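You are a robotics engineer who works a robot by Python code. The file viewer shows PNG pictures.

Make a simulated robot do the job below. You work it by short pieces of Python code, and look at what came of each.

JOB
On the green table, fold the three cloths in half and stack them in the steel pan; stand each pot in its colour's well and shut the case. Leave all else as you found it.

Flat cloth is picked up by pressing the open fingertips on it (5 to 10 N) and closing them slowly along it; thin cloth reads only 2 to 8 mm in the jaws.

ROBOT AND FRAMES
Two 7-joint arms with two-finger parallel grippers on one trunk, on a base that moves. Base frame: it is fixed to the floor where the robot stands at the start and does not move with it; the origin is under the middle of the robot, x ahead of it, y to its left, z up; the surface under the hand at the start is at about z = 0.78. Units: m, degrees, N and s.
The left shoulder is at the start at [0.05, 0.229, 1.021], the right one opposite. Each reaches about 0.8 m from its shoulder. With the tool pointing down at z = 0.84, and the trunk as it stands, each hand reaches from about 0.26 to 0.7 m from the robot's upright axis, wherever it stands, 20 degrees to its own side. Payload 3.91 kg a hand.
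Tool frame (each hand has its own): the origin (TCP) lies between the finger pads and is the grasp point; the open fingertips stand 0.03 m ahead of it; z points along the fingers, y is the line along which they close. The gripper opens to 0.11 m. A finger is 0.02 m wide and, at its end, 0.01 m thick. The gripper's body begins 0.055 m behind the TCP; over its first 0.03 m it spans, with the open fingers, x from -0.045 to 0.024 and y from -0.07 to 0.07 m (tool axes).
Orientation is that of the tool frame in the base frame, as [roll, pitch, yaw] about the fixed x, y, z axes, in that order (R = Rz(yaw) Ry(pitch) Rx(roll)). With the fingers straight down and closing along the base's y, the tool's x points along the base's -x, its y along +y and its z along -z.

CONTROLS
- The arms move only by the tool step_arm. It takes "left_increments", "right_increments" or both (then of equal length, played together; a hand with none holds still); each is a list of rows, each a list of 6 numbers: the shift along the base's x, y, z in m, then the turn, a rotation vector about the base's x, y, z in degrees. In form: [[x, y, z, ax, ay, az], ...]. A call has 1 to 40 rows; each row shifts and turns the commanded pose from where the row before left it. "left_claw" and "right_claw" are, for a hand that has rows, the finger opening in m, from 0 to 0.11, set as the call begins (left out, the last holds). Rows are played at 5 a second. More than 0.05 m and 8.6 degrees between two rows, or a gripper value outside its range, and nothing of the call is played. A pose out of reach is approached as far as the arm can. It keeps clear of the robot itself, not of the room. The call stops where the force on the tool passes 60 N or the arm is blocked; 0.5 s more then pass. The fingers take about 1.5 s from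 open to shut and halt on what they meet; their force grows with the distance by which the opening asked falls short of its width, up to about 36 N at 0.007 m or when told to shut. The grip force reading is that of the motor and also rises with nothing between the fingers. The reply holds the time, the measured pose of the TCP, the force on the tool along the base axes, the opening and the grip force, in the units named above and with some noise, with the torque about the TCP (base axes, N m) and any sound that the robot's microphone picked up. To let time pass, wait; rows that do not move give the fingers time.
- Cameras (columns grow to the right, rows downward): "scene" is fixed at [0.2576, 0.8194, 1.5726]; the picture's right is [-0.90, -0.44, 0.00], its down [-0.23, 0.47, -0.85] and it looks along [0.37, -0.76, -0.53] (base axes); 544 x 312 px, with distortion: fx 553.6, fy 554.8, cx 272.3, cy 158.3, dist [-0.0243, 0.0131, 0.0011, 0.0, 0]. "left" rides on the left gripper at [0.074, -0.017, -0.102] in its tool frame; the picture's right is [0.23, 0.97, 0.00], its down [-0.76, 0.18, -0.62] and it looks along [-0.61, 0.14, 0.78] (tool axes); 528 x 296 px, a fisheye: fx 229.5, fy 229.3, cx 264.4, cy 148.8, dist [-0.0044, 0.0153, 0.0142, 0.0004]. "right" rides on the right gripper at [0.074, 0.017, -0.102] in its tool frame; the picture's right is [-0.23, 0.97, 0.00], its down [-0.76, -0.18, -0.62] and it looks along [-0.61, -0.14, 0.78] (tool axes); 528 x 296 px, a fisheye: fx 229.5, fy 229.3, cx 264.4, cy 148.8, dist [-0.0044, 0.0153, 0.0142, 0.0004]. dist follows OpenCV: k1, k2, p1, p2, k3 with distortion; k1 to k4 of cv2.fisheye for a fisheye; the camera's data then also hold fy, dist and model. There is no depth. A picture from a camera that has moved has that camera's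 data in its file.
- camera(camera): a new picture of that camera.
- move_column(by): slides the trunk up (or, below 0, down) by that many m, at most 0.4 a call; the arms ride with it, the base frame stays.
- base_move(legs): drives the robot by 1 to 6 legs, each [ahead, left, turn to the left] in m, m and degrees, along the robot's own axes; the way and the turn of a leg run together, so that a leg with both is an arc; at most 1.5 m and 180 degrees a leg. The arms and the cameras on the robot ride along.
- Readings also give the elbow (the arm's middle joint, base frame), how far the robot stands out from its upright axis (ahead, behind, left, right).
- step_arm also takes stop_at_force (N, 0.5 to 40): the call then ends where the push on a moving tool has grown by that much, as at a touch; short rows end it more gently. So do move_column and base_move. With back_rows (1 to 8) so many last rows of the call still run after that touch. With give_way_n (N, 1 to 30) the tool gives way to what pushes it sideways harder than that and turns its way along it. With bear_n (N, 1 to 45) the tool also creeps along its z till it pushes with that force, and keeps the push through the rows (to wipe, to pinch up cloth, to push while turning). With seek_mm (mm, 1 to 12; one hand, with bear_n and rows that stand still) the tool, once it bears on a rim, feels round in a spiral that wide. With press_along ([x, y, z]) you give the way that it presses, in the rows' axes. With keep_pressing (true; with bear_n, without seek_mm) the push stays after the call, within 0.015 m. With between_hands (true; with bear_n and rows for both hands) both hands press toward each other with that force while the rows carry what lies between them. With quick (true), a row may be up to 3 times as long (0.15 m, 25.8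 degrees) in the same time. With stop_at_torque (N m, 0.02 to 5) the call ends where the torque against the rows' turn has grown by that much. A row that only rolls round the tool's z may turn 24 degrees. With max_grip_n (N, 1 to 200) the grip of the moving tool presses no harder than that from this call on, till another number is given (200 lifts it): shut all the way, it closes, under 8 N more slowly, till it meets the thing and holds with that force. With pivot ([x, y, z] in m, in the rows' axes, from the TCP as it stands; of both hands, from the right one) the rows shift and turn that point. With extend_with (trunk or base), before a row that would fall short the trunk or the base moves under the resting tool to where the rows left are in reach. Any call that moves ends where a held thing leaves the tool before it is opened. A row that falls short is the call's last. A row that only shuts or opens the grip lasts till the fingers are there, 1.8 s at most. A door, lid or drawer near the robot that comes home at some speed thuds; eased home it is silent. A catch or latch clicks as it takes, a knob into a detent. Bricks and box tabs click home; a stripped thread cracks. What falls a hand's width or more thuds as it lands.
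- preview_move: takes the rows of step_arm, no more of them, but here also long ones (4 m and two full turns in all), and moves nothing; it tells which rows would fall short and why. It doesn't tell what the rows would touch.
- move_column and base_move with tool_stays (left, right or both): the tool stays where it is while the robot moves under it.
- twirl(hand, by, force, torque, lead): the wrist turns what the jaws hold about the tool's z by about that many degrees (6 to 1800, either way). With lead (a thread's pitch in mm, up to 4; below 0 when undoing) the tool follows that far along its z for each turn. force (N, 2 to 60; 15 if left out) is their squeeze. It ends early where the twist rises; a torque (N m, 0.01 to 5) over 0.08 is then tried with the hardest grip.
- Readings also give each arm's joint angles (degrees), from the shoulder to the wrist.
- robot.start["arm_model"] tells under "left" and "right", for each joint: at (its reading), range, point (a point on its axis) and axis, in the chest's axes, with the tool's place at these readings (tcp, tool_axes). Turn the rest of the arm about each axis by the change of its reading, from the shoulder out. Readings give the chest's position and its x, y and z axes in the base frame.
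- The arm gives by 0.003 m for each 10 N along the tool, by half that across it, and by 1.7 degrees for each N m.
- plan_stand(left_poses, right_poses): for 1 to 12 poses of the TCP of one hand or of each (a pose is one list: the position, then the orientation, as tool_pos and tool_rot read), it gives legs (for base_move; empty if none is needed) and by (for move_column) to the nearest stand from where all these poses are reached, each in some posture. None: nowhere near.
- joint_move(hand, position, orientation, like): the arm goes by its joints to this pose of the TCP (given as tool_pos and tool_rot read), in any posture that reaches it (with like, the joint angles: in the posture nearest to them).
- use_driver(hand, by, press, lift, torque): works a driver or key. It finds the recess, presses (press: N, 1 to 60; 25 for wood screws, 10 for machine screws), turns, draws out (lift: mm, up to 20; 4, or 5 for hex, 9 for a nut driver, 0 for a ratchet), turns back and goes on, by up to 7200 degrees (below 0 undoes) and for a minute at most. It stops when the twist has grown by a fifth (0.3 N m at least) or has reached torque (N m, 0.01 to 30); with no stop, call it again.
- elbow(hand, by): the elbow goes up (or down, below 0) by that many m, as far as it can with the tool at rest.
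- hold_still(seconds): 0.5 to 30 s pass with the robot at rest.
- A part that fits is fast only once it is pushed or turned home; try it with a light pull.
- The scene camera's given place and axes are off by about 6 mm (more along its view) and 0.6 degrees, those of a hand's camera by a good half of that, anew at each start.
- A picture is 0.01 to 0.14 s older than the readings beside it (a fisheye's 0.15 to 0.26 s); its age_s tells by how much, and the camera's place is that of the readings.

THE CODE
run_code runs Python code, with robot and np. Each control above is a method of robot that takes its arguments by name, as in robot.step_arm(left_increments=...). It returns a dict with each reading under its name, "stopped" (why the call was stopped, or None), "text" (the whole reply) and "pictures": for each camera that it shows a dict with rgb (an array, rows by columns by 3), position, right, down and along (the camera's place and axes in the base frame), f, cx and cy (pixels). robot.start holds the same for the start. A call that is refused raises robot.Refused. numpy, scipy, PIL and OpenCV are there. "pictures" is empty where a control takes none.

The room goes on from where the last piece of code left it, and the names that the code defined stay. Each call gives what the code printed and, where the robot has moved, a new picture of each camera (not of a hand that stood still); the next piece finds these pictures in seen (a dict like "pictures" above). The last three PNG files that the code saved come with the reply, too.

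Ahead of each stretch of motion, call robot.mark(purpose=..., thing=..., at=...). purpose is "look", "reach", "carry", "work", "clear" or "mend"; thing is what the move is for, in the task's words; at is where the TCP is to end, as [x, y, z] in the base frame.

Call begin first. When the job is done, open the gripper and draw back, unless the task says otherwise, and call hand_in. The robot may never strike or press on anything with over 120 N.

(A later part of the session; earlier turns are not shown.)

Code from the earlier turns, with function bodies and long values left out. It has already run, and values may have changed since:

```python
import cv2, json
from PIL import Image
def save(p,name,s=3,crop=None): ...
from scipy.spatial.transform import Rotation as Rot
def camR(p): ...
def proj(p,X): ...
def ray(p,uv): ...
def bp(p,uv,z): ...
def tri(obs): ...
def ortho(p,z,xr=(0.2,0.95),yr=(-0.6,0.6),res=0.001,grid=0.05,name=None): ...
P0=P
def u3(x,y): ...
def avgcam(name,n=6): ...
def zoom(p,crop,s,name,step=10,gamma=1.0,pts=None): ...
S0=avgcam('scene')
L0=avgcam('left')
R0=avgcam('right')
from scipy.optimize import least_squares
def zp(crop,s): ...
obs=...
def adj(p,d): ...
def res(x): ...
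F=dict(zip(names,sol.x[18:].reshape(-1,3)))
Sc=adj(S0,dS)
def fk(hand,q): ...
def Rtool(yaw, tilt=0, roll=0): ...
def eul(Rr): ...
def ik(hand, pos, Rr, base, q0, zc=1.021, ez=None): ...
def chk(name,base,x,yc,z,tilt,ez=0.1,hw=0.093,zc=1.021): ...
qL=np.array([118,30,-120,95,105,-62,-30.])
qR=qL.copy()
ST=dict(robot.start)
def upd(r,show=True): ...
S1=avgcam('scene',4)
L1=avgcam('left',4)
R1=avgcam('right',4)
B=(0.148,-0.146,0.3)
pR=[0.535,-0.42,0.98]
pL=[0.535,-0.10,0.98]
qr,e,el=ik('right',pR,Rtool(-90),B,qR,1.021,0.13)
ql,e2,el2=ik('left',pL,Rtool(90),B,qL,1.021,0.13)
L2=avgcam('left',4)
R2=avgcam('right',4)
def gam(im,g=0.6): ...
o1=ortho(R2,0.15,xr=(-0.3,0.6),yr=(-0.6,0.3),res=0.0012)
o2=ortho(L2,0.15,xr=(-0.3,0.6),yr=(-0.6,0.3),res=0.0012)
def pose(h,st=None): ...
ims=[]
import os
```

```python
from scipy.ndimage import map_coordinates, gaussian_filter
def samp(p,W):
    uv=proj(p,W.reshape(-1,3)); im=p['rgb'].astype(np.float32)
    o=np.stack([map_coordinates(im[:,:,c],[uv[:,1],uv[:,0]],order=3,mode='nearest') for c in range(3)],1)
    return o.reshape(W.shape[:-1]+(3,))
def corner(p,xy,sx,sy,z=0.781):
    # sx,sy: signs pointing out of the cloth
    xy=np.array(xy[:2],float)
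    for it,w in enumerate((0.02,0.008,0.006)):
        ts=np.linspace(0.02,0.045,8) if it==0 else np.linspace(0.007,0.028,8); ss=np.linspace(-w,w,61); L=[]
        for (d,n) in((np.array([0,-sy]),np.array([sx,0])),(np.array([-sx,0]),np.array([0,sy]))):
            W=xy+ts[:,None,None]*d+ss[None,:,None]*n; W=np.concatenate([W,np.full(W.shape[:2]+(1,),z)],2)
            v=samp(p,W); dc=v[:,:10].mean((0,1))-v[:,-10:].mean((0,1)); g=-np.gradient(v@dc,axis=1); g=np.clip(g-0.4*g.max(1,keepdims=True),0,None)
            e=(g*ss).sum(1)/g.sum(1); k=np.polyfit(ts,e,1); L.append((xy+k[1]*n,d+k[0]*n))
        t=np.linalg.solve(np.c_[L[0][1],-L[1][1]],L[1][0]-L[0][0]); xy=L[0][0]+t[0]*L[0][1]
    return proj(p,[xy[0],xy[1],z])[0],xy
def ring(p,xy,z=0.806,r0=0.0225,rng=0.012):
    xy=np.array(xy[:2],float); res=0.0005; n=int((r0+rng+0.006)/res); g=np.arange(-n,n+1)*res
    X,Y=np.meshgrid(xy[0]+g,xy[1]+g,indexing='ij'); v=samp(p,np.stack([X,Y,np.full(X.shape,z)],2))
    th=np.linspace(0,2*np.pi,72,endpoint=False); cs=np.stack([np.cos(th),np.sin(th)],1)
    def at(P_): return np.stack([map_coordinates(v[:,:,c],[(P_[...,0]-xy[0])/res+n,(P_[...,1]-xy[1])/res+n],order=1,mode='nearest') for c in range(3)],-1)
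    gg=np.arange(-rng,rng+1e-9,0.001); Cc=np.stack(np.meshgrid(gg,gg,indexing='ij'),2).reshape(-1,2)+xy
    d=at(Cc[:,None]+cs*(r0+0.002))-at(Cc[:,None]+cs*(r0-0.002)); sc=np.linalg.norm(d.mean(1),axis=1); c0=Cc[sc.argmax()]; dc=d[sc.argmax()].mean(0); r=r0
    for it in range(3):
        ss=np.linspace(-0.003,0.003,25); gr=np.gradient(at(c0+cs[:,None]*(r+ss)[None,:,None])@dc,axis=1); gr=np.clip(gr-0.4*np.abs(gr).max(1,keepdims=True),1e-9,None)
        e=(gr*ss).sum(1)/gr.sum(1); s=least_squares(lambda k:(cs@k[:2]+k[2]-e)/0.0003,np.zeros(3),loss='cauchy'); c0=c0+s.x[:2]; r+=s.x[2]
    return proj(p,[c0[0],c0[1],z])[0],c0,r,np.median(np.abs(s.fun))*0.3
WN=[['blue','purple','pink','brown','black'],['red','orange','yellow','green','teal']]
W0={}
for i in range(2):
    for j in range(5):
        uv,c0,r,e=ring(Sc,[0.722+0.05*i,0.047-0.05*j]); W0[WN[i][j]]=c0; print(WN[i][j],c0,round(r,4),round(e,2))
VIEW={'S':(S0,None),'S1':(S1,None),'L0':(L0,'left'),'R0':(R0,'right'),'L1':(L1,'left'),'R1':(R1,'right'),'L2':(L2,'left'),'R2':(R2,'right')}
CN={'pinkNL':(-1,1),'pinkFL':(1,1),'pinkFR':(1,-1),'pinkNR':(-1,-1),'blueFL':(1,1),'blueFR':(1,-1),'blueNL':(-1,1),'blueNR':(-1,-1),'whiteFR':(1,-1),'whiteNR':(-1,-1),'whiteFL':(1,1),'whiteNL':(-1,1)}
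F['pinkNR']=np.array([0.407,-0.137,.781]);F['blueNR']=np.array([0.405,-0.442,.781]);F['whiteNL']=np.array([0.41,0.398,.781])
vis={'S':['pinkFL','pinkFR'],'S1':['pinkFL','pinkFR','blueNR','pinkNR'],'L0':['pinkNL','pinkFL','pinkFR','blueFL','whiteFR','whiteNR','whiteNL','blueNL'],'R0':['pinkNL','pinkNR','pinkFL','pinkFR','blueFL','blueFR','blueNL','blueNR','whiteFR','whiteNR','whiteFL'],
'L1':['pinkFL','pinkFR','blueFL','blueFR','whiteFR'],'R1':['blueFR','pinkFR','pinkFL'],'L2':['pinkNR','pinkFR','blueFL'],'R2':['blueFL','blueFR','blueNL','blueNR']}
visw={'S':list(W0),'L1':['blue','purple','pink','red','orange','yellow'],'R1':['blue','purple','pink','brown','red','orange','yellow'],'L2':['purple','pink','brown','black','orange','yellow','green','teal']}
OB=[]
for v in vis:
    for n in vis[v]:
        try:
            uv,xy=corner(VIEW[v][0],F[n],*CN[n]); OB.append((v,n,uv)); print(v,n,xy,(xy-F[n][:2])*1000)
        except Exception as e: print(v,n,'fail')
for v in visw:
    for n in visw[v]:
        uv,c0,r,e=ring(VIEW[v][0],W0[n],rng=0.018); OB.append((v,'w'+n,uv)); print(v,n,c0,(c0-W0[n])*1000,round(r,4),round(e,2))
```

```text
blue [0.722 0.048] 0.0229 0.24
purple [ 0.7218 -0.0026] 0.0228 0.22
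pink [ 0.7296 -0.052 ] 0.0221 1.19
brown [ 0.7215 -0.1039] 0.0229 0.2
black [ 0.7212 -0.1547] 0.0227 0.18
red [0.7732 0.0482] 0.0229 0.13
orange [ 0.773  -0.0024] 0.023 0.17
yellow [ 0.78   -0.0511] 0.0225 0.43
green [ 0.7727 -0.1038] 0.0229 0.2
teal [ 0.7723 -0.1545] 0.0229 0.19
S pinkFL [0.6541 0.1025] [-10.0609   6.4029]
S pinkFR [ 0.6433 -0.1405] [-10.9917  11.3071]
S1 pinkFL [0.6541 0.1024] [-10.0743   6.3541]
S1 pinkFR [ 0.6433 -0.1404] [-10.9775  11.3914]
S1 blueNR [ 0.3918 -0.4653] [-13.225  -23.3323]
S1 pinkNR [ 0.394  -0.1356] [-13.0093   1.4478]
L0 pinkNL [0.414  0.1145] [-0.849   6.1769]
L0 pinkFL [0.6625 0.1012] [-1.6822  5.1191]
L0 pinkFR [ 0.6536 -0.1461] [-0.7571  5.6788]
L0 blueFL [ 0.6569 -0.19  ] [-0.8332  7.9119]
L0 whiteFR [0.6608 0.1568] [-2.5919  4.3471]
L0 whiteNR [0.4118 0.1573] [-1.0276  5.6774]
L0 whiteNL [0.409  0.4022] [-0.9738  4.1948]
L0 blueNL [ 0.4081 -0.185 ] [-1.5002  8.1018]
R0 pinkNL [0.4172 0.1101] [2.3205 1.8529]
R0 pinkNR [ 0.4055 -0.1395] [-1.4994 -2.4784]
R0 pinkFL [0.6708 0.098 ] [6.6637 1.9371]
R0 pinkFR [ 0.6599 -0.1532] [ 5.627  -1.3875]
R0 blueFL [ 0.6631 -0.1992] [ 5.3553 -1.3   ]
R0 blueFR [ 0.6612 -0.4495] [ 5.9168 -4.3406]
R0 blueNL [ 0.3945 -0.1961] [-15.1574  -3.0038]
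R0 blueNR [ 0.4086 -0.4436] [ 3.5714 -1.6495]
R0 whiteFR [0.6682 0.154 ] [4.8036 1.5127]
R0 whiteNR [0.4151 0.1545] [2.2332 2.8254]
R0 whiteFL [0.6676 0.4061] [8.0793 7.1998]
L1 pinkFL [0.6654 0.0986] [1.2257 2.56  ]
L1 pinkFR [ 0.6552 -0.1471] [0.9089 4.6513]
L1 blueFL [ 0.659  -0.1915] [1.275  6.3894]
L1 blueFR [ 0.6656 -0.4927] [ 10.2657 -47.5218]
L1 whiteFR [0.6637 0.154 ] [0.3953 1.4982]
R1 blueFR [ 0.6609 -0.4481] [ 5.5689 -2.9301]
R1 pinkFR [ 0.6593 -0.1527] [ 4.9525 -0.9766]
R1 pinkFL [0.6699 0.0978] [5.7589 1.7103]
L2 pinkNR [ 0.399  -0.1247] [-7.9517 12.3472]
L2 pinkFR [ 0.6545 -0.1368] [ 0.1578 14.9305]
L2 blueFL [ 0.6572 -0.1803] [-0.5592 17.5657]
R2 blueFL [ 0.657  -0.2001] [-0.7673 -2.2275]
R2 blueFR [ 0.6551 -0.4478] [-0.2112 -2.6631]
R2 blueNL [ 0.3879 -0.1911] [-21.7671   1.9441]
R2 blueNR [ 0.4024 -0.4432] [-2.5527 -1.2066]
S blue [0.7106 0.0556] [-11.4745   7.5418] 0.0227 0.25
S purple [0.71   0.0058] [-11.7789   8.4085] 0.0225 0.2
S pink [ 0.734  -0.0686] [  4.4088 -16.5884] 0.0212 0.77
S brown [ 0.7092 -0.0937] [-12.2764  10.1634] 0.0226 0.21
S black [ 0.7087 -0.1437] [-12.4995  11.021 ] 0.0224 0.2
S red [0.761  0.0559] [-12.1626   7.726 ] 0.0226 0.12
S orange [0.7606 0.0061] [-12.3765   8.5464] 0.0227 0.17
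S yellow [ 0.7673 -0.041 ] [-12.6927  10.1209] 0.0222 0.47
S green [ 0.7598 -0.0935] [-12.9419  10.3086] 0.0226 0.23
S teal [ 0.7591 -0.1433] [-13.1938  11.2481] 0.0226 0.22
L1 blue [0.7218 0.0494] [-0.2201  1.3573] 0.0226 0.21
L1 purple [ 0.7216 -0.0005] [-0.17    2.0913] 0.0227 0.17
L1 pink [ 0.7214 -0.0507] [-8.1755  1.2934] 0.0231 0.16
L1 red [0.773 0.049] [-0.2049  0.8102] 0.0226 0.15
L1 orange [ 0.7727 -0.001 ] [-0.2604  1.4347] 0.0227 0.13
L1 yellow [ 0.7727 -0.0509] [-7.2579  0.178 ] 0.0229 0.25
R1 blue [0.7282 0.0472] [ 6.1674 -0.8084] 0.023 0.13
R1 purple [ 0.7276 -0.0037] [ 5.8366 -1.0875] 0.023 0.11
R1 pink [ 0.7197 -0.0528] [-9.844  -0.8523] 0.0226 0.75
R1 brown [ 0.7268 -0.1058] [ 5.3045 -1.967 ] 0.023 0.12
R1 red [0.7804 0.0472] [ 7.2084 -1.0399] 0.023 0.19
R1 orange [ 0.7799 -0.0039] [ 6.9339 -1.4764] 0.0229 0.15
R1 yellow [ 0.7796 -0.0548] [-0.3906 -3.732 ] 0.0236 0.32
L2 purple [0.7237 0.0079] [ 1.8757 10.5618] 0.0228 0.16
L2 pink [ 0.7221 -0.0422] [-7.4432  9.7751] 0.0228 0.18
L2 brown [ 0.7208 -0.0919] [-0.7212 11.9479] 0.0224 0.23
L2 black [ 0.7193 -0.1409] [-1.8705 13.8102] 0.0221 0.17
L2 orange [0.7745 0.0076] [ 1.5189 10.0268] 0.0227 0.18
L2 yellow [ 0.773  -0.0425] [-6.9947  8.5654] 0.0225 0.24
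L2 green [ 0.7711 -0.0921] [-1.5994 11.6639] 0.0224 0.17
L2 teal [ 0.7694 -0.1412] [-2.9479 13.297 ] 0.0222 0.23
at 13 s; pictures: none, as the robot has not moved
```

```python
bad={('S1','blueNR'),('R0','blueNL'),('L1','blueFR'),('R2','blueNL'),('L2','pinkNR'),('S','wpink'),('S','wyellow'),('R1','wpink'),('R1','wyellow')}
OB=[o for o in OB if (o[0],o[1]) not in bad]
OB+=[('R0','blueNL',np.array(u3(890,134))),('R2','blueNL',np.array([(902+.5)/2.5-.5,(399+.5)/2.5-.5])),('L2','pinkNR',np.array([(426+.5)/2.5-.5,(876-740+.5)/2.5-.5]))]
for n in ['tblFR','caseNRb','caseNRt','caseNLb','caseNLt','lidR','brown','orange','teal','purple','red','black','green','blue','yellow','pink']:
    for k,uv in obs[n].items(): OB.append(({'S':'S','L':'L0','R':'R0'}[k],n,np.array(uv)))
MOUNT={'left':(np.array([0.074,-0.017,-0.102]),np.array([[0.2279,0.9737,0],[-0.7613,0.178,-0.6235],[-0.607,0.1421,0.7818]])),
       'right':(np.array([0.074,0.017,-0.102]),np.array([[-0.2279,0.9737,0],[-0.7613,-0.178,-0.6235],[-0.607,-0.1421,0.7818]]))}
for h in MOUNT:
    U,_,Vt=np.linalg.svd(MOUNT[h][1]); MOUNT[h]=(MOUNT[h][0],U@Vt)
def toolof(p,h):
    U,_,Vt=np.linalg.svd(camR(p)); Rt=(U@Vt).T@MOUNT[h][1]; return p['position']-Rt@MOUNT[h][0],Rt
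def fix(p,h,dm,dt=np.zeros(6),tool=None):
    t,Rt=tool if tool is not None else toolof(p,h)
    Rt=Rot.from_rotvec(dt[3:]).as_matrix()@Rt; t=t+dt[:3]
    q=dict(p); q['position']=t+Rt@(MOUNT[h][0]+dm[:3]); M=(Rt@Rot.from_rotvec(dm[3:]).as_matrix()@MOUNT[h][1].T).T
    q['right'],q['down'],q['along']=M; return q
FING={'left':[((1,-1),(188.3,83.7)),((-1,-1),(186.2,109.5)),((1,1),(348.5,116.8)),((-1,1),(338.3,138.0))],
      'right':[((1,-1),(185.9,123.4)),((-1,-1),(196.2,143.6)),((1,1),(349.3,89.9)),((-1,1),(350.3,113.5))]}
def runBA(OB,VIEW,F,extra=None):
    hv=[v for v in VIEW if VIEW[v][1]]; pn=sorted({n for v,n,uv in OB if not(n[0]=='w' and n[1:] in W0)})
    TL={v:toolof(VIEW[v][0],VIEW[v][1]) for v in hv}
    def unpack(x):
        d={'S':x[0:6],'left':x[6:12],'right':x[12:18],'grid':x[18:23],'fw':x[23]}; k=24
        for v in hv: d[v]=x[k:k+6];k+=6
        d['X']=dict(zip(pn,x[k:].reshape(-1,3))); g=d['grid']
        for i in range(2):
            for j in range(5):
                o=Rot.from_euler('z',g[3]).apply([(i-.5)*g[4],(2-j)*g[4],0]); d['X']['w'+WN[i][j]]=g[:3]+o
        d['cam']={v:(fix(VIEW[v][0],VIEW[v][1],d[VIEW[v][1]],d[v],TL[v]) if VIEW[v][1] else adj(VIEW[v][0],d['S'])) for v in VIEW}
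        return d
    byv={v:[o for o in OB if o[0]==v] for v in VIEW}
    def res(x):
        d=unpack(x); r=[]
        for v,os_ in byv.items():
            if os_: r+=list(((proj(d['cam'][v],[d['X'][o[1]] for o in os_])-np.array([o[2] for o in os_]))/np.array([0.3 if (o[1][0]=='w' or o[1] in CN) else 0.6 for o in os_])[:,None]).ravel())
        for n in pn:
            if n in CN: r.append((d['X'][n][2]-d['X']['pinkFL'][2])/0.0005)
        r.append((d['X']['pinkFL'][2]-0.781)/0.003)
        for h in FING:
            q=fix(L0 if h=='left' else R0,h,d[h],tool=(np.zeros(3),np.eye(3)))
            r+=list(((proj(q,[[s[0]*d['fw'],s[1]*0.055,0.03] for s,uv in FING[h]])-np.array([uv for s,uv in FING[h]]))/0.6).ravel())
            r+=list(d[h][:3]/0.003)+list(d[h][3:]/0.005)
        r+=list(d['S'][:3]/0.005)+list(d['S'][3:]/0.008)
        for v in hv: r+=list(d[v][:3]/0.0025)+list(d[v][3:]/0.006)
        for a_,b_ in(('L0','L1'),('R0','R1')): r+=list((d[a_][:3]-d[b_][:3])/0.0007)+list((d[a_][3:]-d[b_][3:])/0.002)
        return np.array(r)
    x0=np.r_[np.zeros(18),[0.747,-0.053,0.806,0,0.051],0.0095,np.zeros(6*len(hv)),np.array([F[n] for n in pn]).ravel()]
    s=least_squares(res,x0,loss='soft_l1',x_scale=0.001); d=unpack(s.x); print('cost',s.cost,len(s.fun))
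    for v,n,uv in OB:
        e=proj(d['cam'][v],d['X'][n])[0]-uv
        if np.abs(e).max()>1: print('  big',v,n,e)
    return d
D=runBA(OB,VIEW,F)
for k in D:
    if k not in('X','cam'): print(k,D[k])
for n in D['X']: print(n,D['X'][n])
```

```text
cost 30.96869766569441 291
S [ 0.0012  0.0109 -0.0038 -0.0071 -0.0129 -0.0038]
left [-0.0024 -0.0026 -0.0007 -0.0002  0.0004  0.0027]
right [ 0.0007 -0.0015  0.0036 -0.0001  0.0002  0.0003]
grid [ 0.7511 -0.0552  0.8015 -0.0085  0.0511]
fw 0.0092088872131518
L0 [-0.001  -0.0007  0.0015  0.0015  0.0038  0.0019]
R0 [-0.0007  0.0013 -0.0008  0.0008  0.0019  0.001 ]
L1 [-0.0014 -0.0005  0.0016  0.0011  0.0045  0.0019]
R1 [-0.0006  0.0012 -0.0009  0.0005  0.0019  0.0009]
L2 [ 0.0024 -0.0034  0.0033 -0.0325  0.0052 -0.0011]
R2 [ 0.0016 -0.0002 -0.0006  0.004  -0.002   0.0008]
black [ 0.8222 -0.3752  0.8205]
blue [ 0.7108 -0.3839  0.8199]
blueFL [ 0.661  -0.1987  0.7766]
blueFR [ 0.6586 -0.4481  0.777 ]
blueNL [ 0.4092 -0.1943  0.7768]
blueNR [ 0.4065 -0.4434  0.777 ]
brown [ 0.6908 -0.2413  0.8196]
caseNLb [0.6928 0.0816 0.7798]
caseNLt [0.691  0.0827 0.8044]
caseNRb [ 0.6892 -0.1898  0.7789]
caseNRt [ 0.6865 -0.1841  0.8066]
green [ 0.7142 -0.3332  0.8276]
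lidR [ 0.8292 -0.1862  0.9196]
orange [ 0.7493 -0.2328  0.8192]
pink [ 0.7142 -0.4409  0.824 ]
pinkFL [0.6678 0.097  0.7769]
pinkFR [ 0.6573 -0.153   0.7767]
pinkNL [0.4152 0.1105 0.7768]
pinkNR [ 0.4036 -0.1399  0.7772]
purple [ 0.8123 -0.2805  0.8202]
red [ 0.7685 -0.3314  0.8206]
tblFR [ 0.8717 -0.4778  0.7792]
teal [ 0.8149 -0.223   0.8182]
whiteFL [0.665  0.4057 0.7769]
whiteFR [0.666  0.1536 0.7769]
whiteNL [0.4104 0.404  0.7769]
whiteNR [0.413  0.1543 0.777 ]
yellow [ 0.7693 -0.4255  0.8222]
wblue [0.7264 0.0472 0.8015]
wpurple [ 0.7259 -0.0039  0.8015]
wpink [ 0.7255 -0.055   0.8015]
wbrown [ 0.7251 -0.1061  0.8015]
wblack [ 0.7246 -0.1572  0.8015]
wred [0.7775 0.0468 0.8015]
worange [ 0.777  -0.0043  0.8015]
wyellow [ 0.7766 -0.0554  0.8015]
wgreen [ 0.7762 -0.1066  0.8015]
wteal [ 0.7757 -0.1577  0.8015]
at 13 s; pictures: none, as the robot has not moved
```

```python
DM={'left':D['left'].copy(),'right':D['right'].copy()}; dS=D['S'].copy(); FX=D['X']
def cal(p,h): return adj(p,dS) if h=='scene' else fix(p,h,DM[h])
def look(h,n=3): return cal(avgcam(h,n),h)
def edges(p,y,x0,x1,z=0.778,w=0.015):
    o=[]
    for xe,s in((x0,-1),(x1,1)):
        ss=np.linspace(-w,w,61); W=np.array([[[xe+s*t,y+dy,z] for t in ss] for dy in(-.004,0,.004)]); v=samp(p,W).mean(0)
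        dc=v[:8].mean(0)-v[-8:].mean(0); g=-np.gradient(v@dc); g=np.clip(g-.4*g.max(),0,None); o.append(xe+s*(g*ss).sum()/g.sum())
    return o[0],o[1],(o[0]+o[1])/2
for y in(-0.205,-0.227,-0.26,-0.38,-0.417,-0.435): print(y,np.round(edges(D['cam']['R0'],y,0.412,0.66),4),np.round(edges(D['cam']['R2'],y,0.412,0.66,w=0.01),4))
from scipy.spatial.transform import Slerp
from scipy.interpolate import PchipInterpolator
def ease(n,a=0.3):
    t=np.linspace(0,1,n+1); v=lambda s:np.minimum(1,np.minimum(s,1-s)/a)
    s=np.linspace(0,1,1001); c=np.r_[0,np.cumsum(v((s[1:]+s[:-1])/2))]; return np.interp(t,s,c/c[-1])
def mkrows(wps,speed=0.2,rs=35,n=None,st=None):
    # wps: {hand:[(pos,Rot),...]} equal counts; smooth path through the waypoints
    st=st or ST; A={h:[pose(h,st)]+[(np.array(p,float),r) for p,r in w] for h,w in wps.items()}
    m=len(next(iter(A.values()))); dur=[]
    for i in range(m-1):
        dur.append(max(max(np.linalg.norm(a[i+1][0]-a[i][0])/speed,np.degrees((a[i+1][1]*a[i][1].inv()).magnitude())/rs,0.02) for a in A.values()))
    T=np.r_[0,np.cumsum(dur)]; N=n or max(2,int(np.ceil(T[-1]*5/0.75)))
    while True:
        s=np.clip(ease(N,0.25)*T[-1],0,T[-1]); out={}; ok=True
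        for h,a in A.items():
            Pp=PchipInterpolator(T,np.array([q[0] for q in a]))(s); Rs=Slerp(T,Rot.concatenate([q[1] for q in a]))(s)
            rows=np.c_[np.diff(Pp,axis=0),np.degrees((Rs[1:]*Rs[:-1].inv()).as_rotvec())]
            if np.linalg.norm(rows[:,:3],axis=1).max()>0.0495 or np.linalg.norm(rows[:,3:],axis=1).max()>8.5: ok=False
            out[h+'_increments']=rows.round(5).tolist()
        if ok: return out
        N+=1
def go(wps,speed=0.2,rs=35,n=None,pad=0,show=True,**kw):
    rows=mkrows(wps,speed,rs,n)
    for k in rows: rows[k]+=[[0]*6]*pad
    return upd(robot.step_arm(**rows,**kw),show)
def pv(wps,**kw):
    r=robot.preview_move(**mkrows(wps,**kw)); print(r['text'])
RL=Rtool(90);RR=Rtool(-90)
wp={'left':[([0.537,-0.2,0.90],RL),([0.537,-0.227,0.83],RL)],'right':[([0.535,-0.417,0.90],RR),([0.535,-0.417,0.83],RR)]}
pv(wp)
```

```text
-0.205 [0.4099 0.6599 0.5349] [0.4103 0.6606 0.5354]
-0.227 [0.4134 0.6601 0.5368] [0.414  0.6606 0.5373]
-0.26 [0.4159 0.6614 0.5386] [0.4144 0.6618 0.5381]
-0.38 [0.4138 0.6603 0.537 ] [0.4144 0.6608 0.5376]
-0.417 [0.4096 0.6567 0.5331] [0.4105 0.6576 0.5341]
-0.435 [0.4073 0.6572 0.5323] [0.408  0.6579 0.5329]
every row is in reach
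at 13 s; pictures: scene
```

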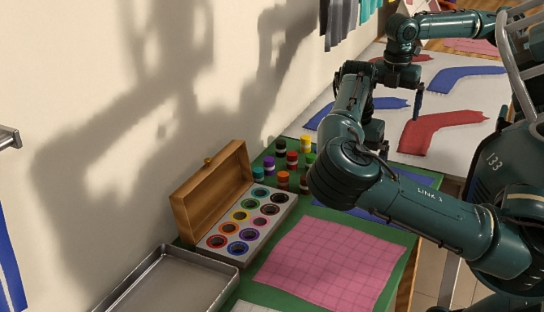

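```python
robot.mark(purpose='reach',thing='blue cloth',at=[0.537,-0.227,0.81])
wp={'left':[([0.537,-0.2,0.90],RL),([0.537,-0.227,0.828],RL)],'right':[([0.534,-0.417,0.90],RR),([0.534,-0.417,0.828],RR)]}
r=go(wp,speed=0.15,pad=1,left_claw=0.05,right_claw=0.05)
La=look('left');Ra=look('right')
print(np.round(edges(La,-0.227,0.413,0.66),4),np.round(edges(Ra,-0.417,0.41,0.657),4))
o1=ortho(Ra,0.778,xr=(0.36,0.72),yr=(-0.52,-0.2),res=0.0005); o2=ortho(La,0.778,xr=(0.36,0.72),yr=(-0.44,-0.12),res=0.0005)
Image.fromarray(gam(np.hstack([o2,o1]),0.7)).save('a.png')
```

```text
t=15.2 stop=None base=[0.1485, -0.1467, 0.3]
 l p=[0.5374, -0.2275, 0.8281] r=[-179.7, 0.2, 89.8] F=[0.1, -0.2, -0.2] w=0.0496 g=0.0 q=[ 101    0 -103   90  102  -78   -3]
 r p=[0.5343, -0.416, 0.8271] r=[179.7, 0.1, -89.6] F=[-0.2, 0.1, 0.4] w=0.0496 g=0.1 q=[ 118   62 -123  120   97  -76  -36]
 >> ["left joints allow a turn about the tool's z of: [170.0, -200.0]", "right joints allow a turn about the tool's z of: [210.0, -130.0]"]
[0.4099 0.6624 0.5361] [0.407  0.6561 0.5316]
at 15 s; pictures: scene, right, left, a.png
```

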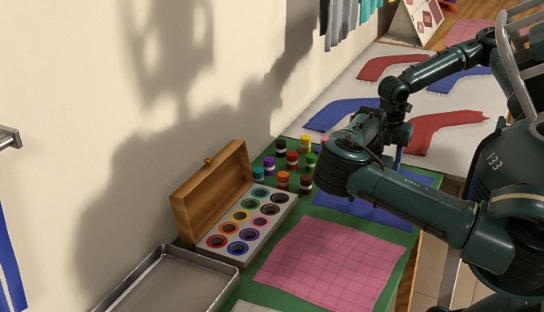

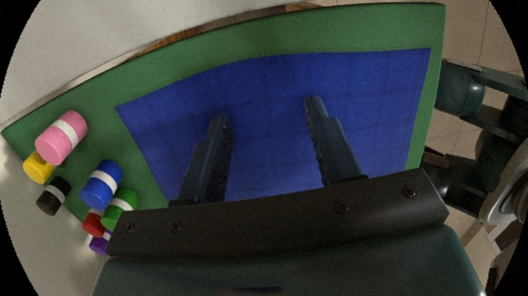

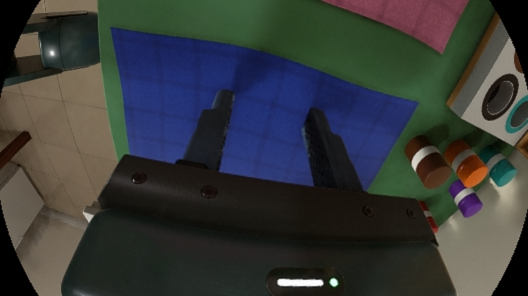

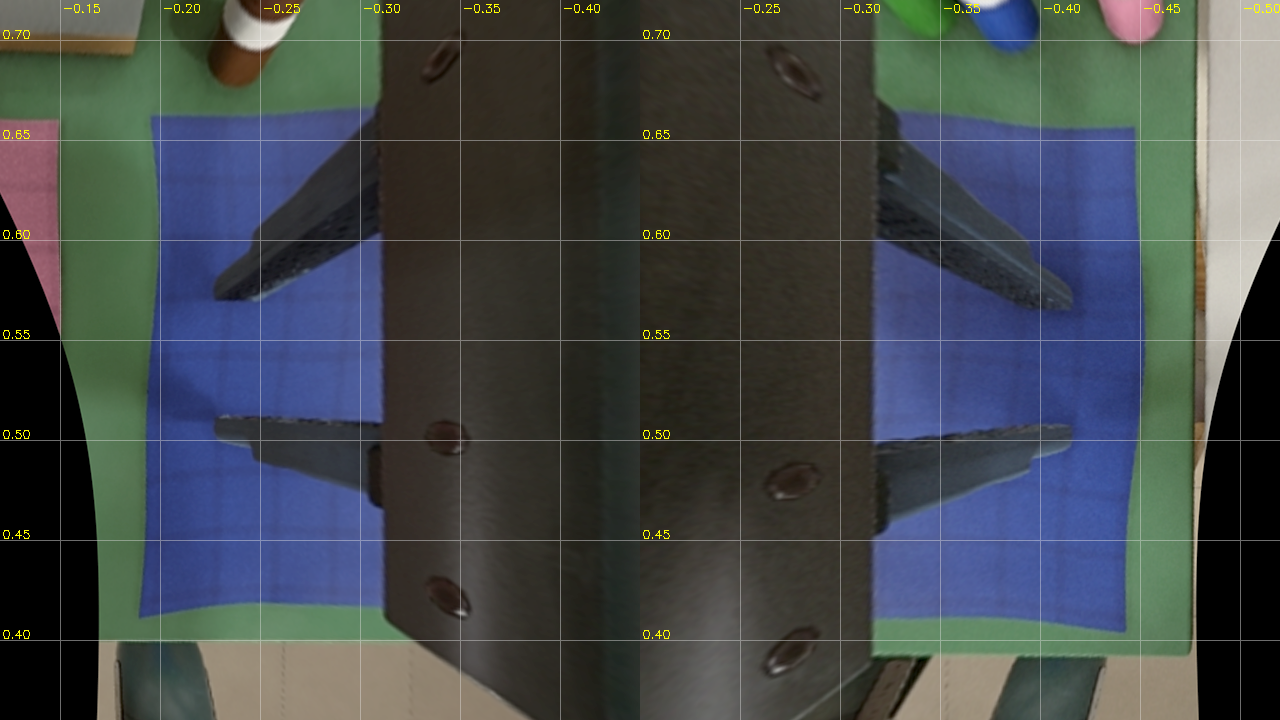

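```python
robot.mark(purpose='reach',thing='blue cloth',at=[0.537,-0.227,0.807])
Z=[0]*6
r=upd(robot.step_arm(left_increments=[[0,0,-0.006,0,0,0]]*2+[Z]*6,right_increments=[[-0.001,-0.0015,-0.0055,0,0,0]]*2+[Z]*6,bear_n=7))
```

```text
t=17.0 stop=None base=[0.1485, -0.1467, 0.3]
 l p=[0.537, -0.2272, 0.8093] r=[179.9, 0.1, 89.8] F=[-0.1, 0.5, 7.0] w=0.0496 g=0.0 q=[ 100    0 -104   90  100  -76   -3]
 r p=[0.5323, -0.4188, 0.8118] r=[179.9, -0.5, -89.6] F=[-0.1, -0.3, 5.5] w=0.0496 g=0.0 q=[ 115   62 -124  120   94  -75  -36]
 >> ["left joints allow a turn about the tool's z of: [170.0, -180.0]", "right joints allow a turn about the tool's z of: [210.0, -130.0]"]
at 17 s; pictures: scene, right, left
```

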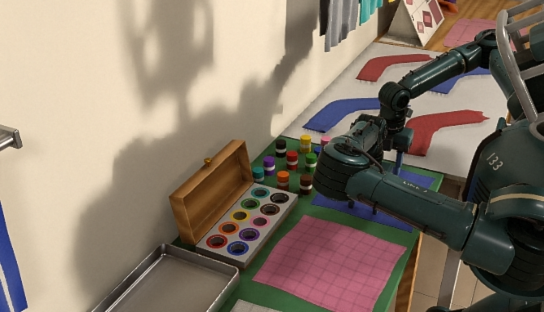

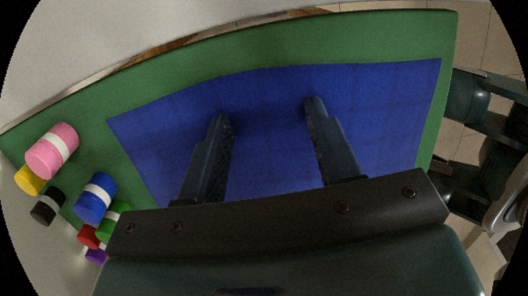

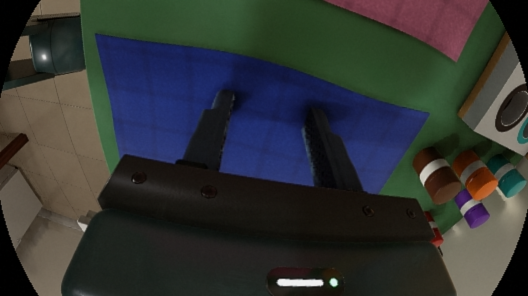

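```python
print(ST['left_wrist_torque'],ST['right_wrist_torque'])
robot.mark(purpose='work',thing='blue cloth',at=[0.537,-0.227,0.809])
for w in(0.038,0.026,0.014):
    r=upd(robot.step_arm(left_increments=[Z]*2,right_increments=[Z]*2,bear_n=7,left_claw=w,right_claw=w),False); print(r['time'],r['left_gripper_width'],r['right_gripper_width'],r['left_ft_force'],r['right_ft_force'],r['left_tool_pos'],r['right_tool_pos'])
r=upd(robot.step_arm(left_increments=[Z]*4,right_increments=[Z]*4,bear_n=7,left_claw=0,right_claw=0))
def hands(name='a.png',g=0.6,s=2.5):
    Image.fromarray(np.vstack([gam(cv2.resize(avgcam(h,3)['rgb'],None,fx=s,fy=s,interpolation=cv2.INTER_CUBIC),g) for h in('left','right')])).save(name)
hands()
```

```text
[0.1, -0.09, 0.02] [-0.1, -0.01, 0.0]
18.0 0.0377 0.0374 [-0.7, -0.2, 5.3] [-3.5, -0.5, 8.6] [0.5363, -0.2276, 0.8096] [0.5309, -0.4184, 0.8116]
19.0 0.0241 0.0258 [0.6, 0.2, 6.3] [-3.0, 0.1, 7.2] [0.5374, -0.2277, 0.8093] [0.531, -0.4184, 0.8116]
20.0 0.0125 0.0139 [1.4, -2.0, 6.0] [-1.2, 2.1, 6.8] [0.5372, -0.2278, 0.8093] [0.5313, -0.4185, 0.8117]
t=25.8 stop=None base=[0.1485, -0.1467, 0.3]
 l p=[0.5369, -0.2275, 0.8093] r=[179.9, 0.0, 89.9] F=[0.3, 0.3, 6.2] w=0.0026 g=7.6 q=[  99    0 -104   90  100  -76   -3]
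 r p=[0.5313, -0.4186, 0.8117] r=[180.0, -0.2, -89.6] F=[-1.9, 1.9, 7.2] w=0.0023 g=35.6 q=[ 115   62 -124  121   94  -75  -36]
 >> ["left joints allow a turn about the tool's z of: [170.0, -180.0]", "right joints allow a turn about the tool's z of: [210.0, -130.0]"]
at 26 s; pictures: scene, right, left, a.png
```

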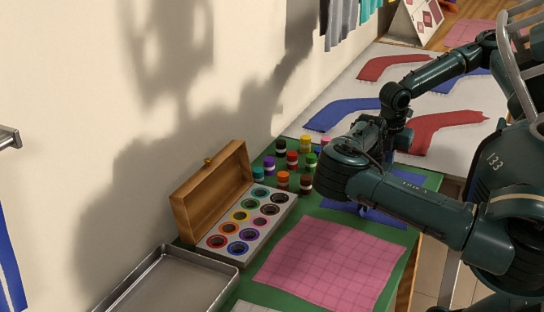

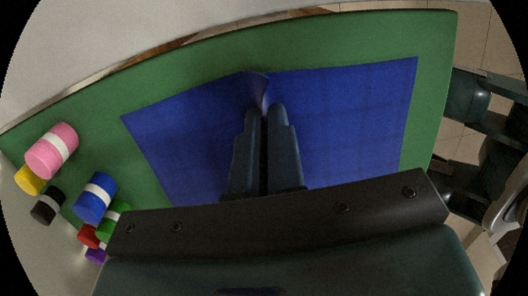

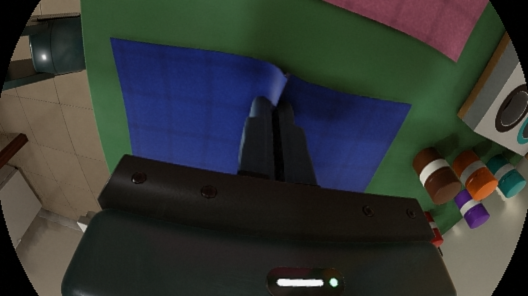

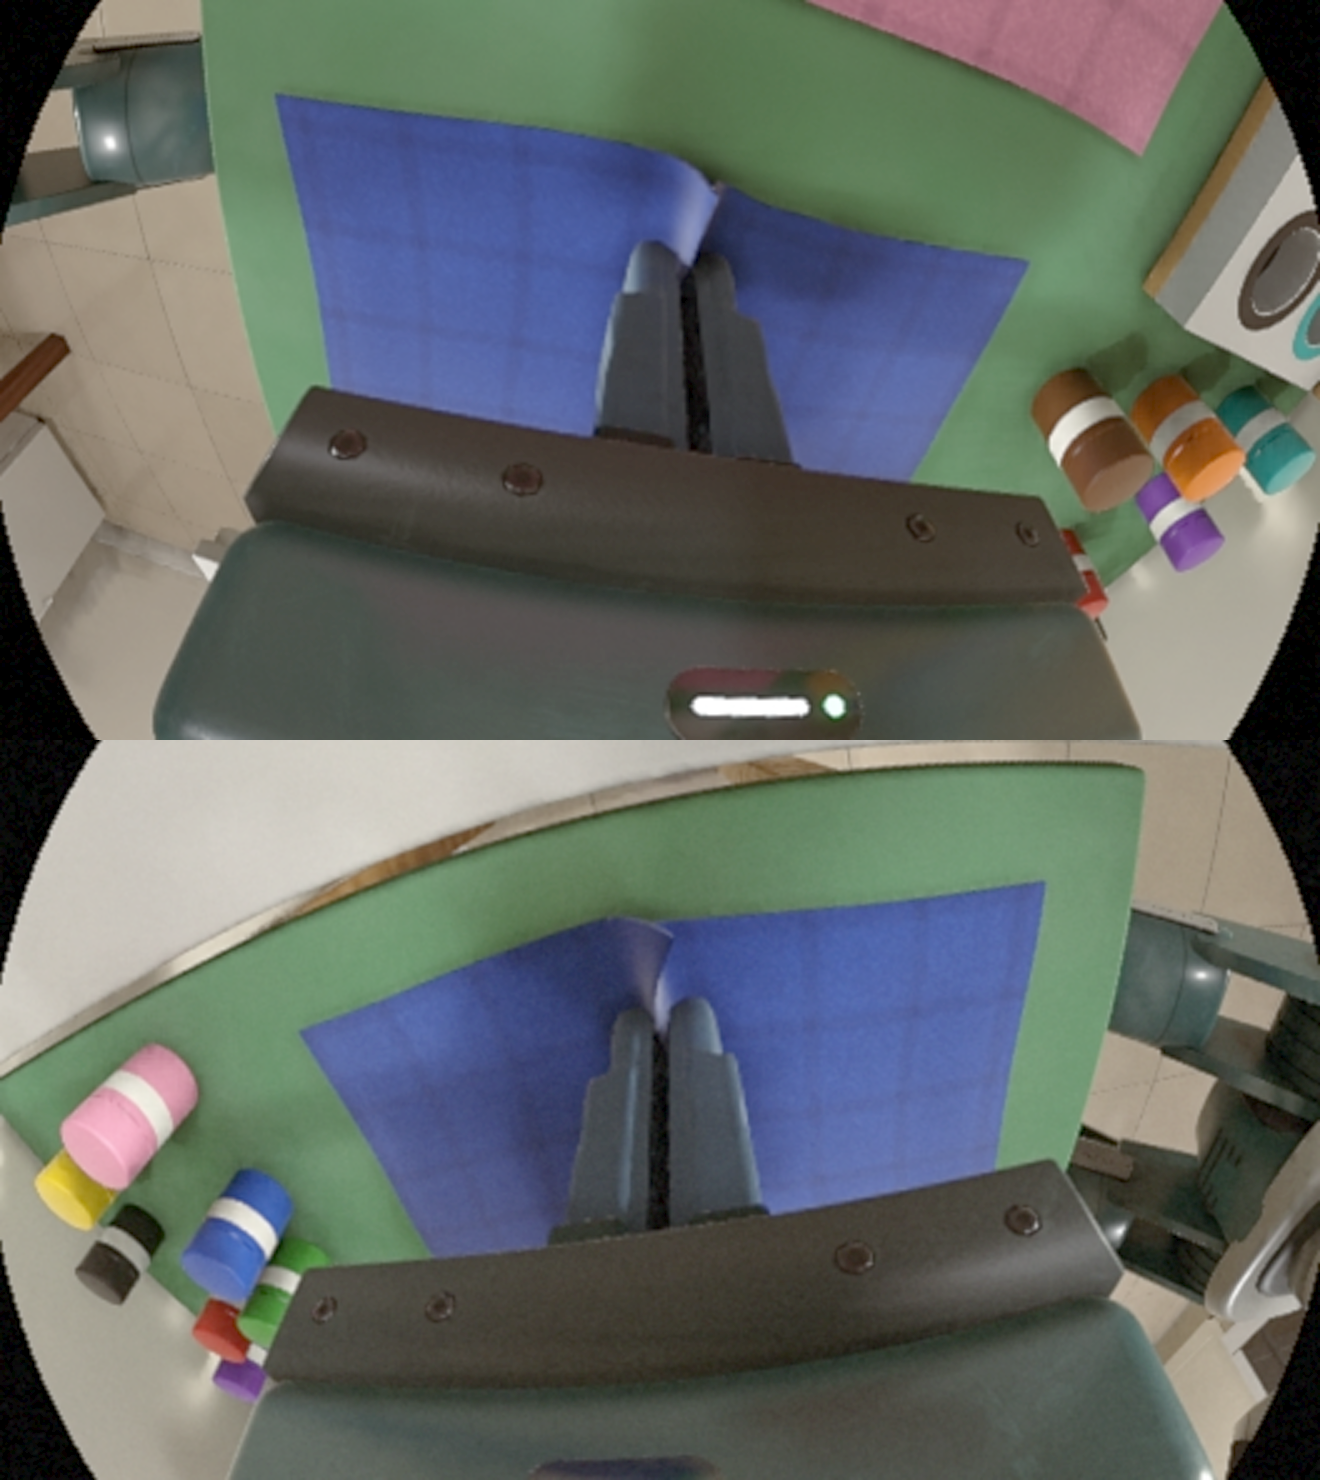

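```python
La=look('left');Ra=look('right')
print(np.round(edges(La,-0.227,0.432,0.64,z=0.779),4),np.round(edges(Ra,-0.417,0.43,0.635,z=0.781),4))
o1=ortho(Ra,0.781,xr=(0.36,0.72),yr=(-0.52,-0.2),res=0.0005); o2=ortho(La,0.779,xr=(0.36,0.72),yr=(-0.44,-0.12),res=0.0005)
Image.fromarray(gam(np.hstack([o2,o1]),0.7)).save('b.png')
r=robot.camera(camera='left'); print(r['text'])
```

```text
[0.4313 0.6402 0.5357] [0.4292 0.6368 0.533 ]
taken
at 26 s; pictures: b.png
```

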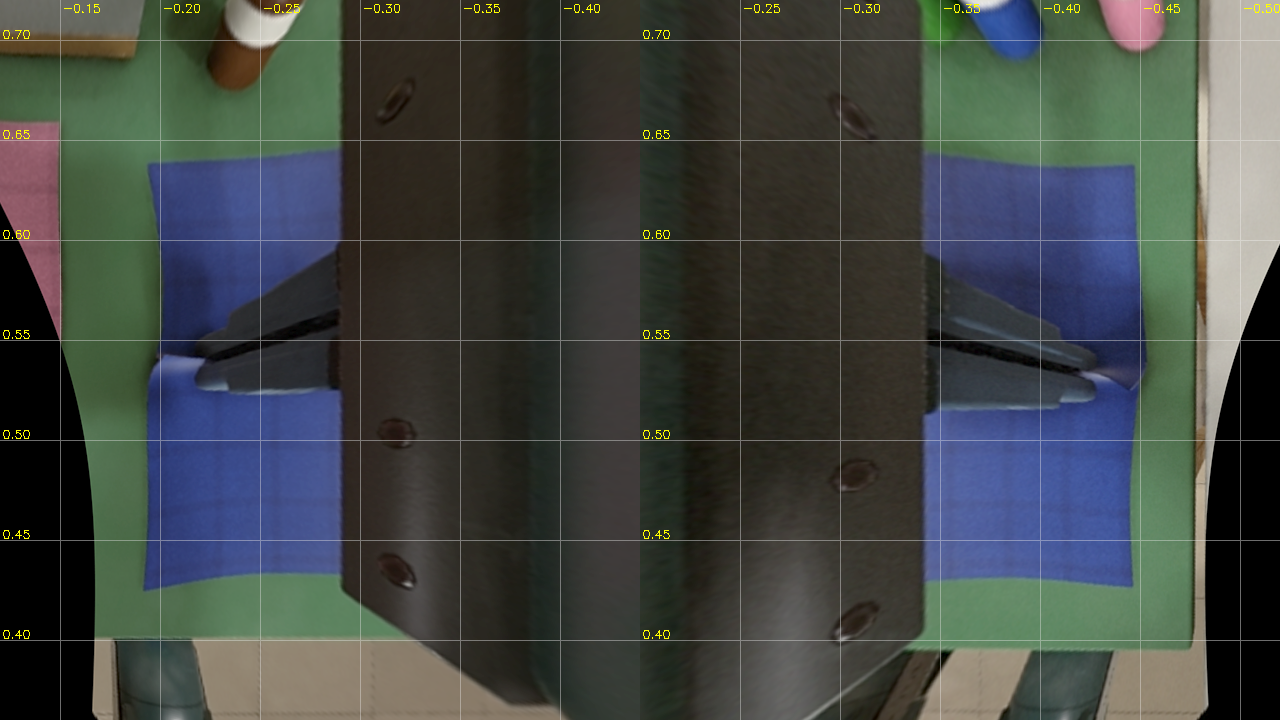

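```python
robot.mark(purpose='work',thing='blue cloth',at=[0.535,-0.2275,0.97])
r=go({'left':[([0.535,-0.2275,0.97],RL)],'right':[([0.535,-0.4186,0.972],RR)]},speed=0.1,pad=2)
hands()
```

```text
t=28.5 stop=None base=[0.1485, -0.1467, 0.3]
 l p=[0.5352, -0.2275, 0.9669] r=[180.0, 0.0, 90.0] F=[0.2, -0.7, -0.3] w=0.0026 g=7.5 q=[113   1 -91  85 113 -92  -6]
 r p=[0.5357, -0.419, 0.9688] r=[179.9, 0.1, -90.0] F=[0.1, 0.4, -0.1] w=0.0023 g=36.1 q=[ 130   61 -112  114  113  -95  -40]
 >> ["left joints allow a turn about the tool's z of: [170.0, -200.0]", "right joints allow a turn about the tool's z of: [220.0, -130.0]"]
at 30 s; pictures: scene, right, left, a.png
```

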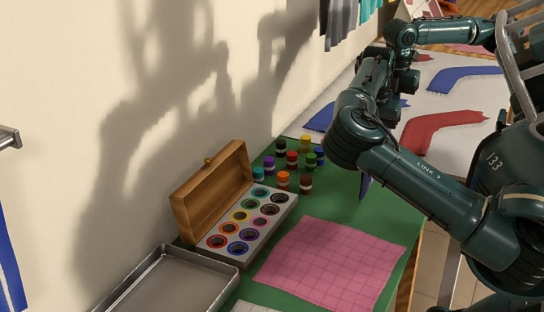

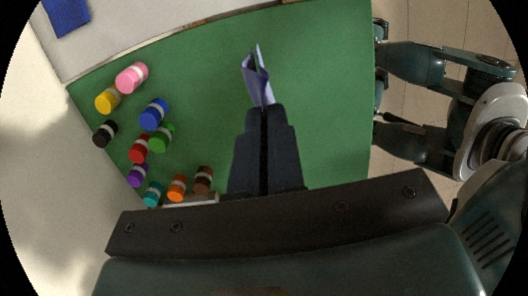

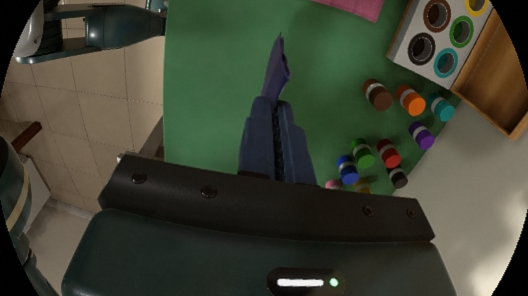

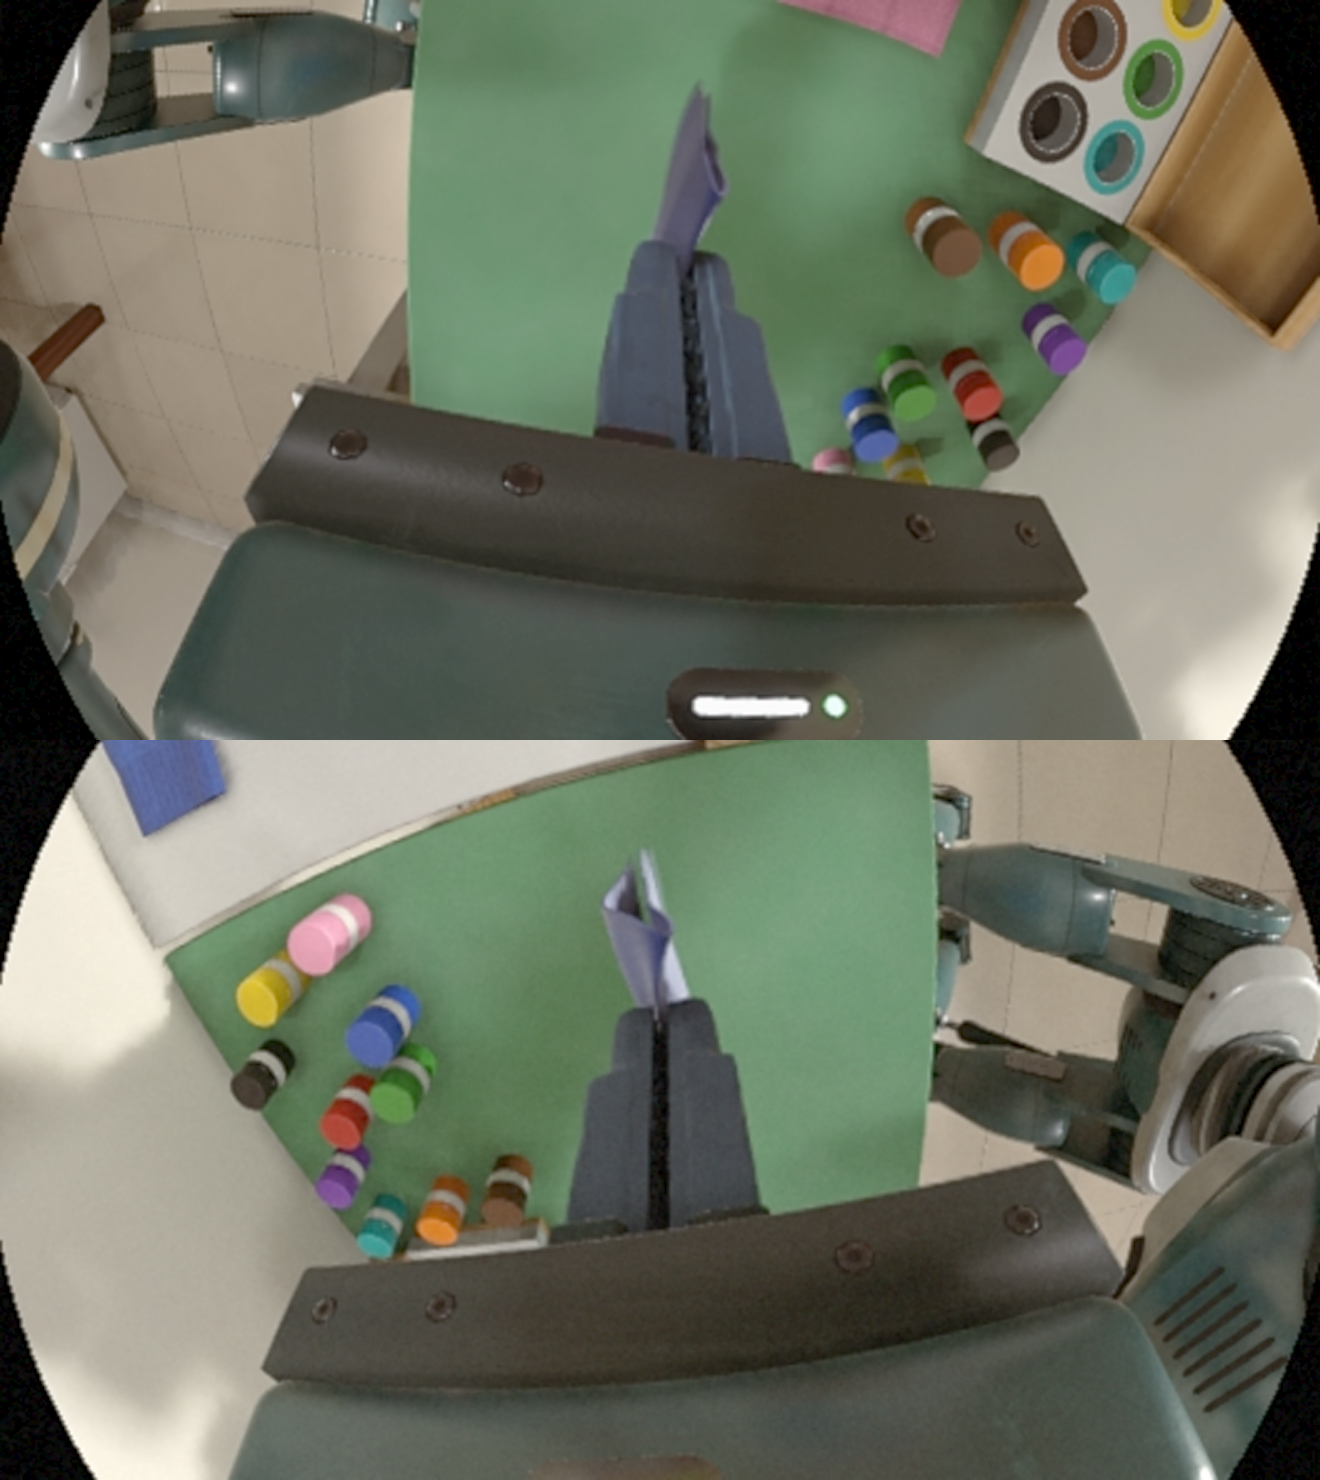

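```python
L3=avgcam('left',4);R3=avgcam('right',4)
o1=ortho(D['cam']['L1'],0.809,xr=(0.62,0.92),yr=(0.04,0.48),res=0.0006); o2=ortho(D['cam']['S'],0.809,xr=(0.62,0.92),yr=(0.04,0.48),res=0.0006)
Image.fromarray(gam(np.hstack([o1,o2]),0.8)).save('b.png')
robot.mark(purpose='carry',thing='blue cloth',at=[0.72,0.36,0.82])
r=upd(robot.base_move(legs=[[0.004,0.297,-0.3]]))
```

```text
t=32.5 stop=None base=[0.1536, 0.1467, 0.1]
 l p=[0.5387, 0.0648, 0.9669] r=[180.0, 0.1, 89.9] F=[-0.1, -0.4, -0.1] w=0.0026 g=7.4 q=[113   1 -91  85 113 -92  -6]
 r p=[0.5387, -0.1266, 0.9686] r=[179.9, 0.0, -90.2] F=[-0.2, 0.5, 0.2] w=0.0023 g=36.4 q=[ 130   61 -112  114  113  -95  -40]
at 33 s; pictures: scene, right, left, b.png
```

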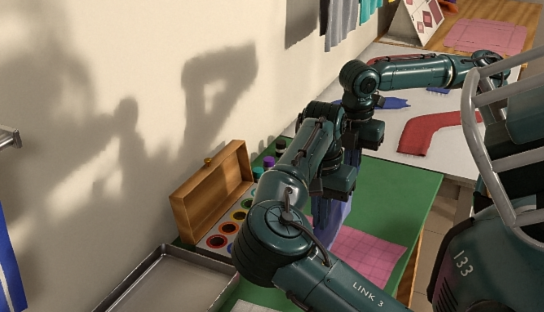

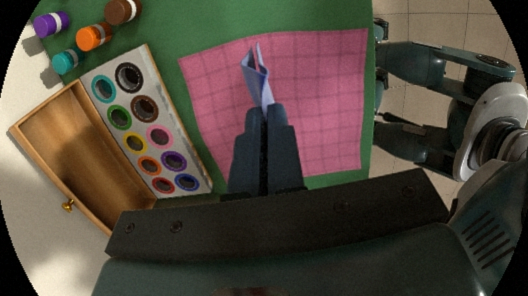

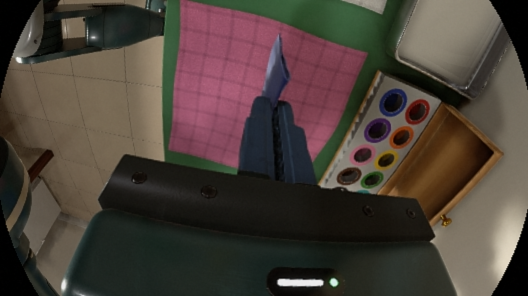

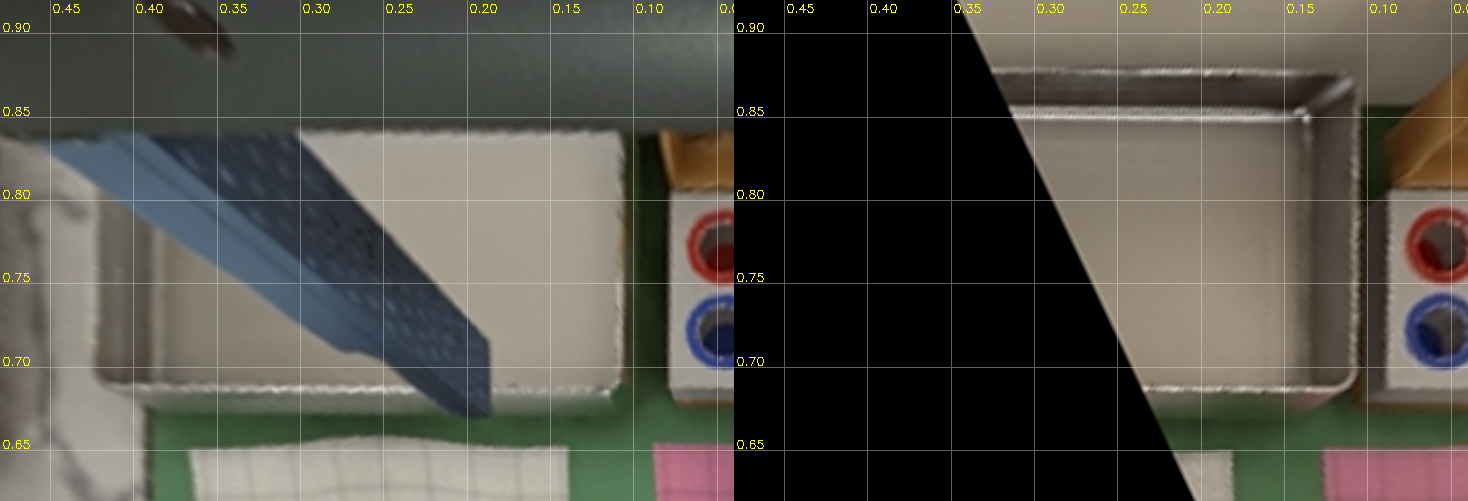

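```python
L4=avgcam('left',4);R4=avgcam('right',4)
HW=0.0957; DZ=0.002
def both(x,yc,z,tilt):
    o={}
    for h,s in(('left',1),('right',-1)):
        Rr=Rtool(90*s,tilt); o[h]=(np.array([x,yc+s*HW,z+(DZ if s<0 else 0)])-Rr.apply([0,0,0.03]),Rr)
    return o
def path(L):
    b=[both(*q) for q in L]; return {h:[q[h] for q in b] for h in('left','right')}
wp=path([(0.60,0.15,0.945,8),(0.72,0.265,0.945,24),(0.835,0.265,0.925,35)])
pv(wp)
wp2=path([(0.60,0.15,0.945,8),(0.72,0.265,0.945,24),(0.835,0.265,0.925,35),(0.83,0.265,0.88,35),(0.78,0.265,0.83,40),(0.74,0.265,0.795,42),(0.71,0.265,0.83,42)])
pv(wp2,speed=0.25)
```

```text
every row is in reach
every row is in reach
at 33 s; pictures: scene
```

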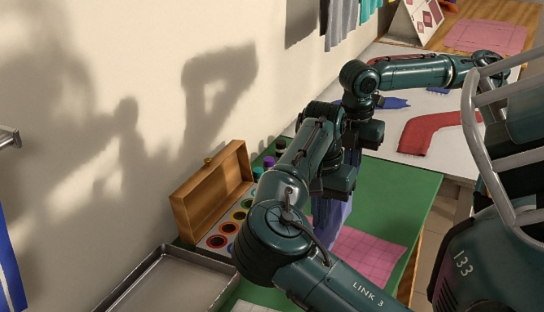

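```python
robot.mark(purpose='carry',thing='blue cloth',at=[0.72,0.36,0.82])
r=go(path([(0.60,0.15,0.945,8),(0.72,0.265,0.945,24),(0.828,0.265,0.925,35)]),speed=0.15,pad=2)
hands()
zoom(avgcam('scene',3),(60,140,300,312),6,'b.png',gamma=0.8)
```

```text
t=38.4 stop=None base=[0.1536, 0.1463, 0.1]
 l p=[0.8105, 0.3596, 0.9494] r=[145.0, -0.4, 89.8] F=[0.6, -2.1, 0.3] w=0.0026 g=7.6 q=[104  35 -98  76  77 -67 -46]
 r p=[0.8104, 0.1681, 0.9515] r=[-145.3, 0.1, -90.1] F=[-0.8, 2.9, 0.3] w=0.0023 g=35.5 q=[ 111   -3 -113   52   92  -64  -33]
 >> ["left joints allow a turn about the tool's z of: [120.0, -220.0]", "right joints allow a turn about the tool's z of: [200.0, -140.0]"]
at 39 s; pictures: scene, right, left, a.png, b.png
```

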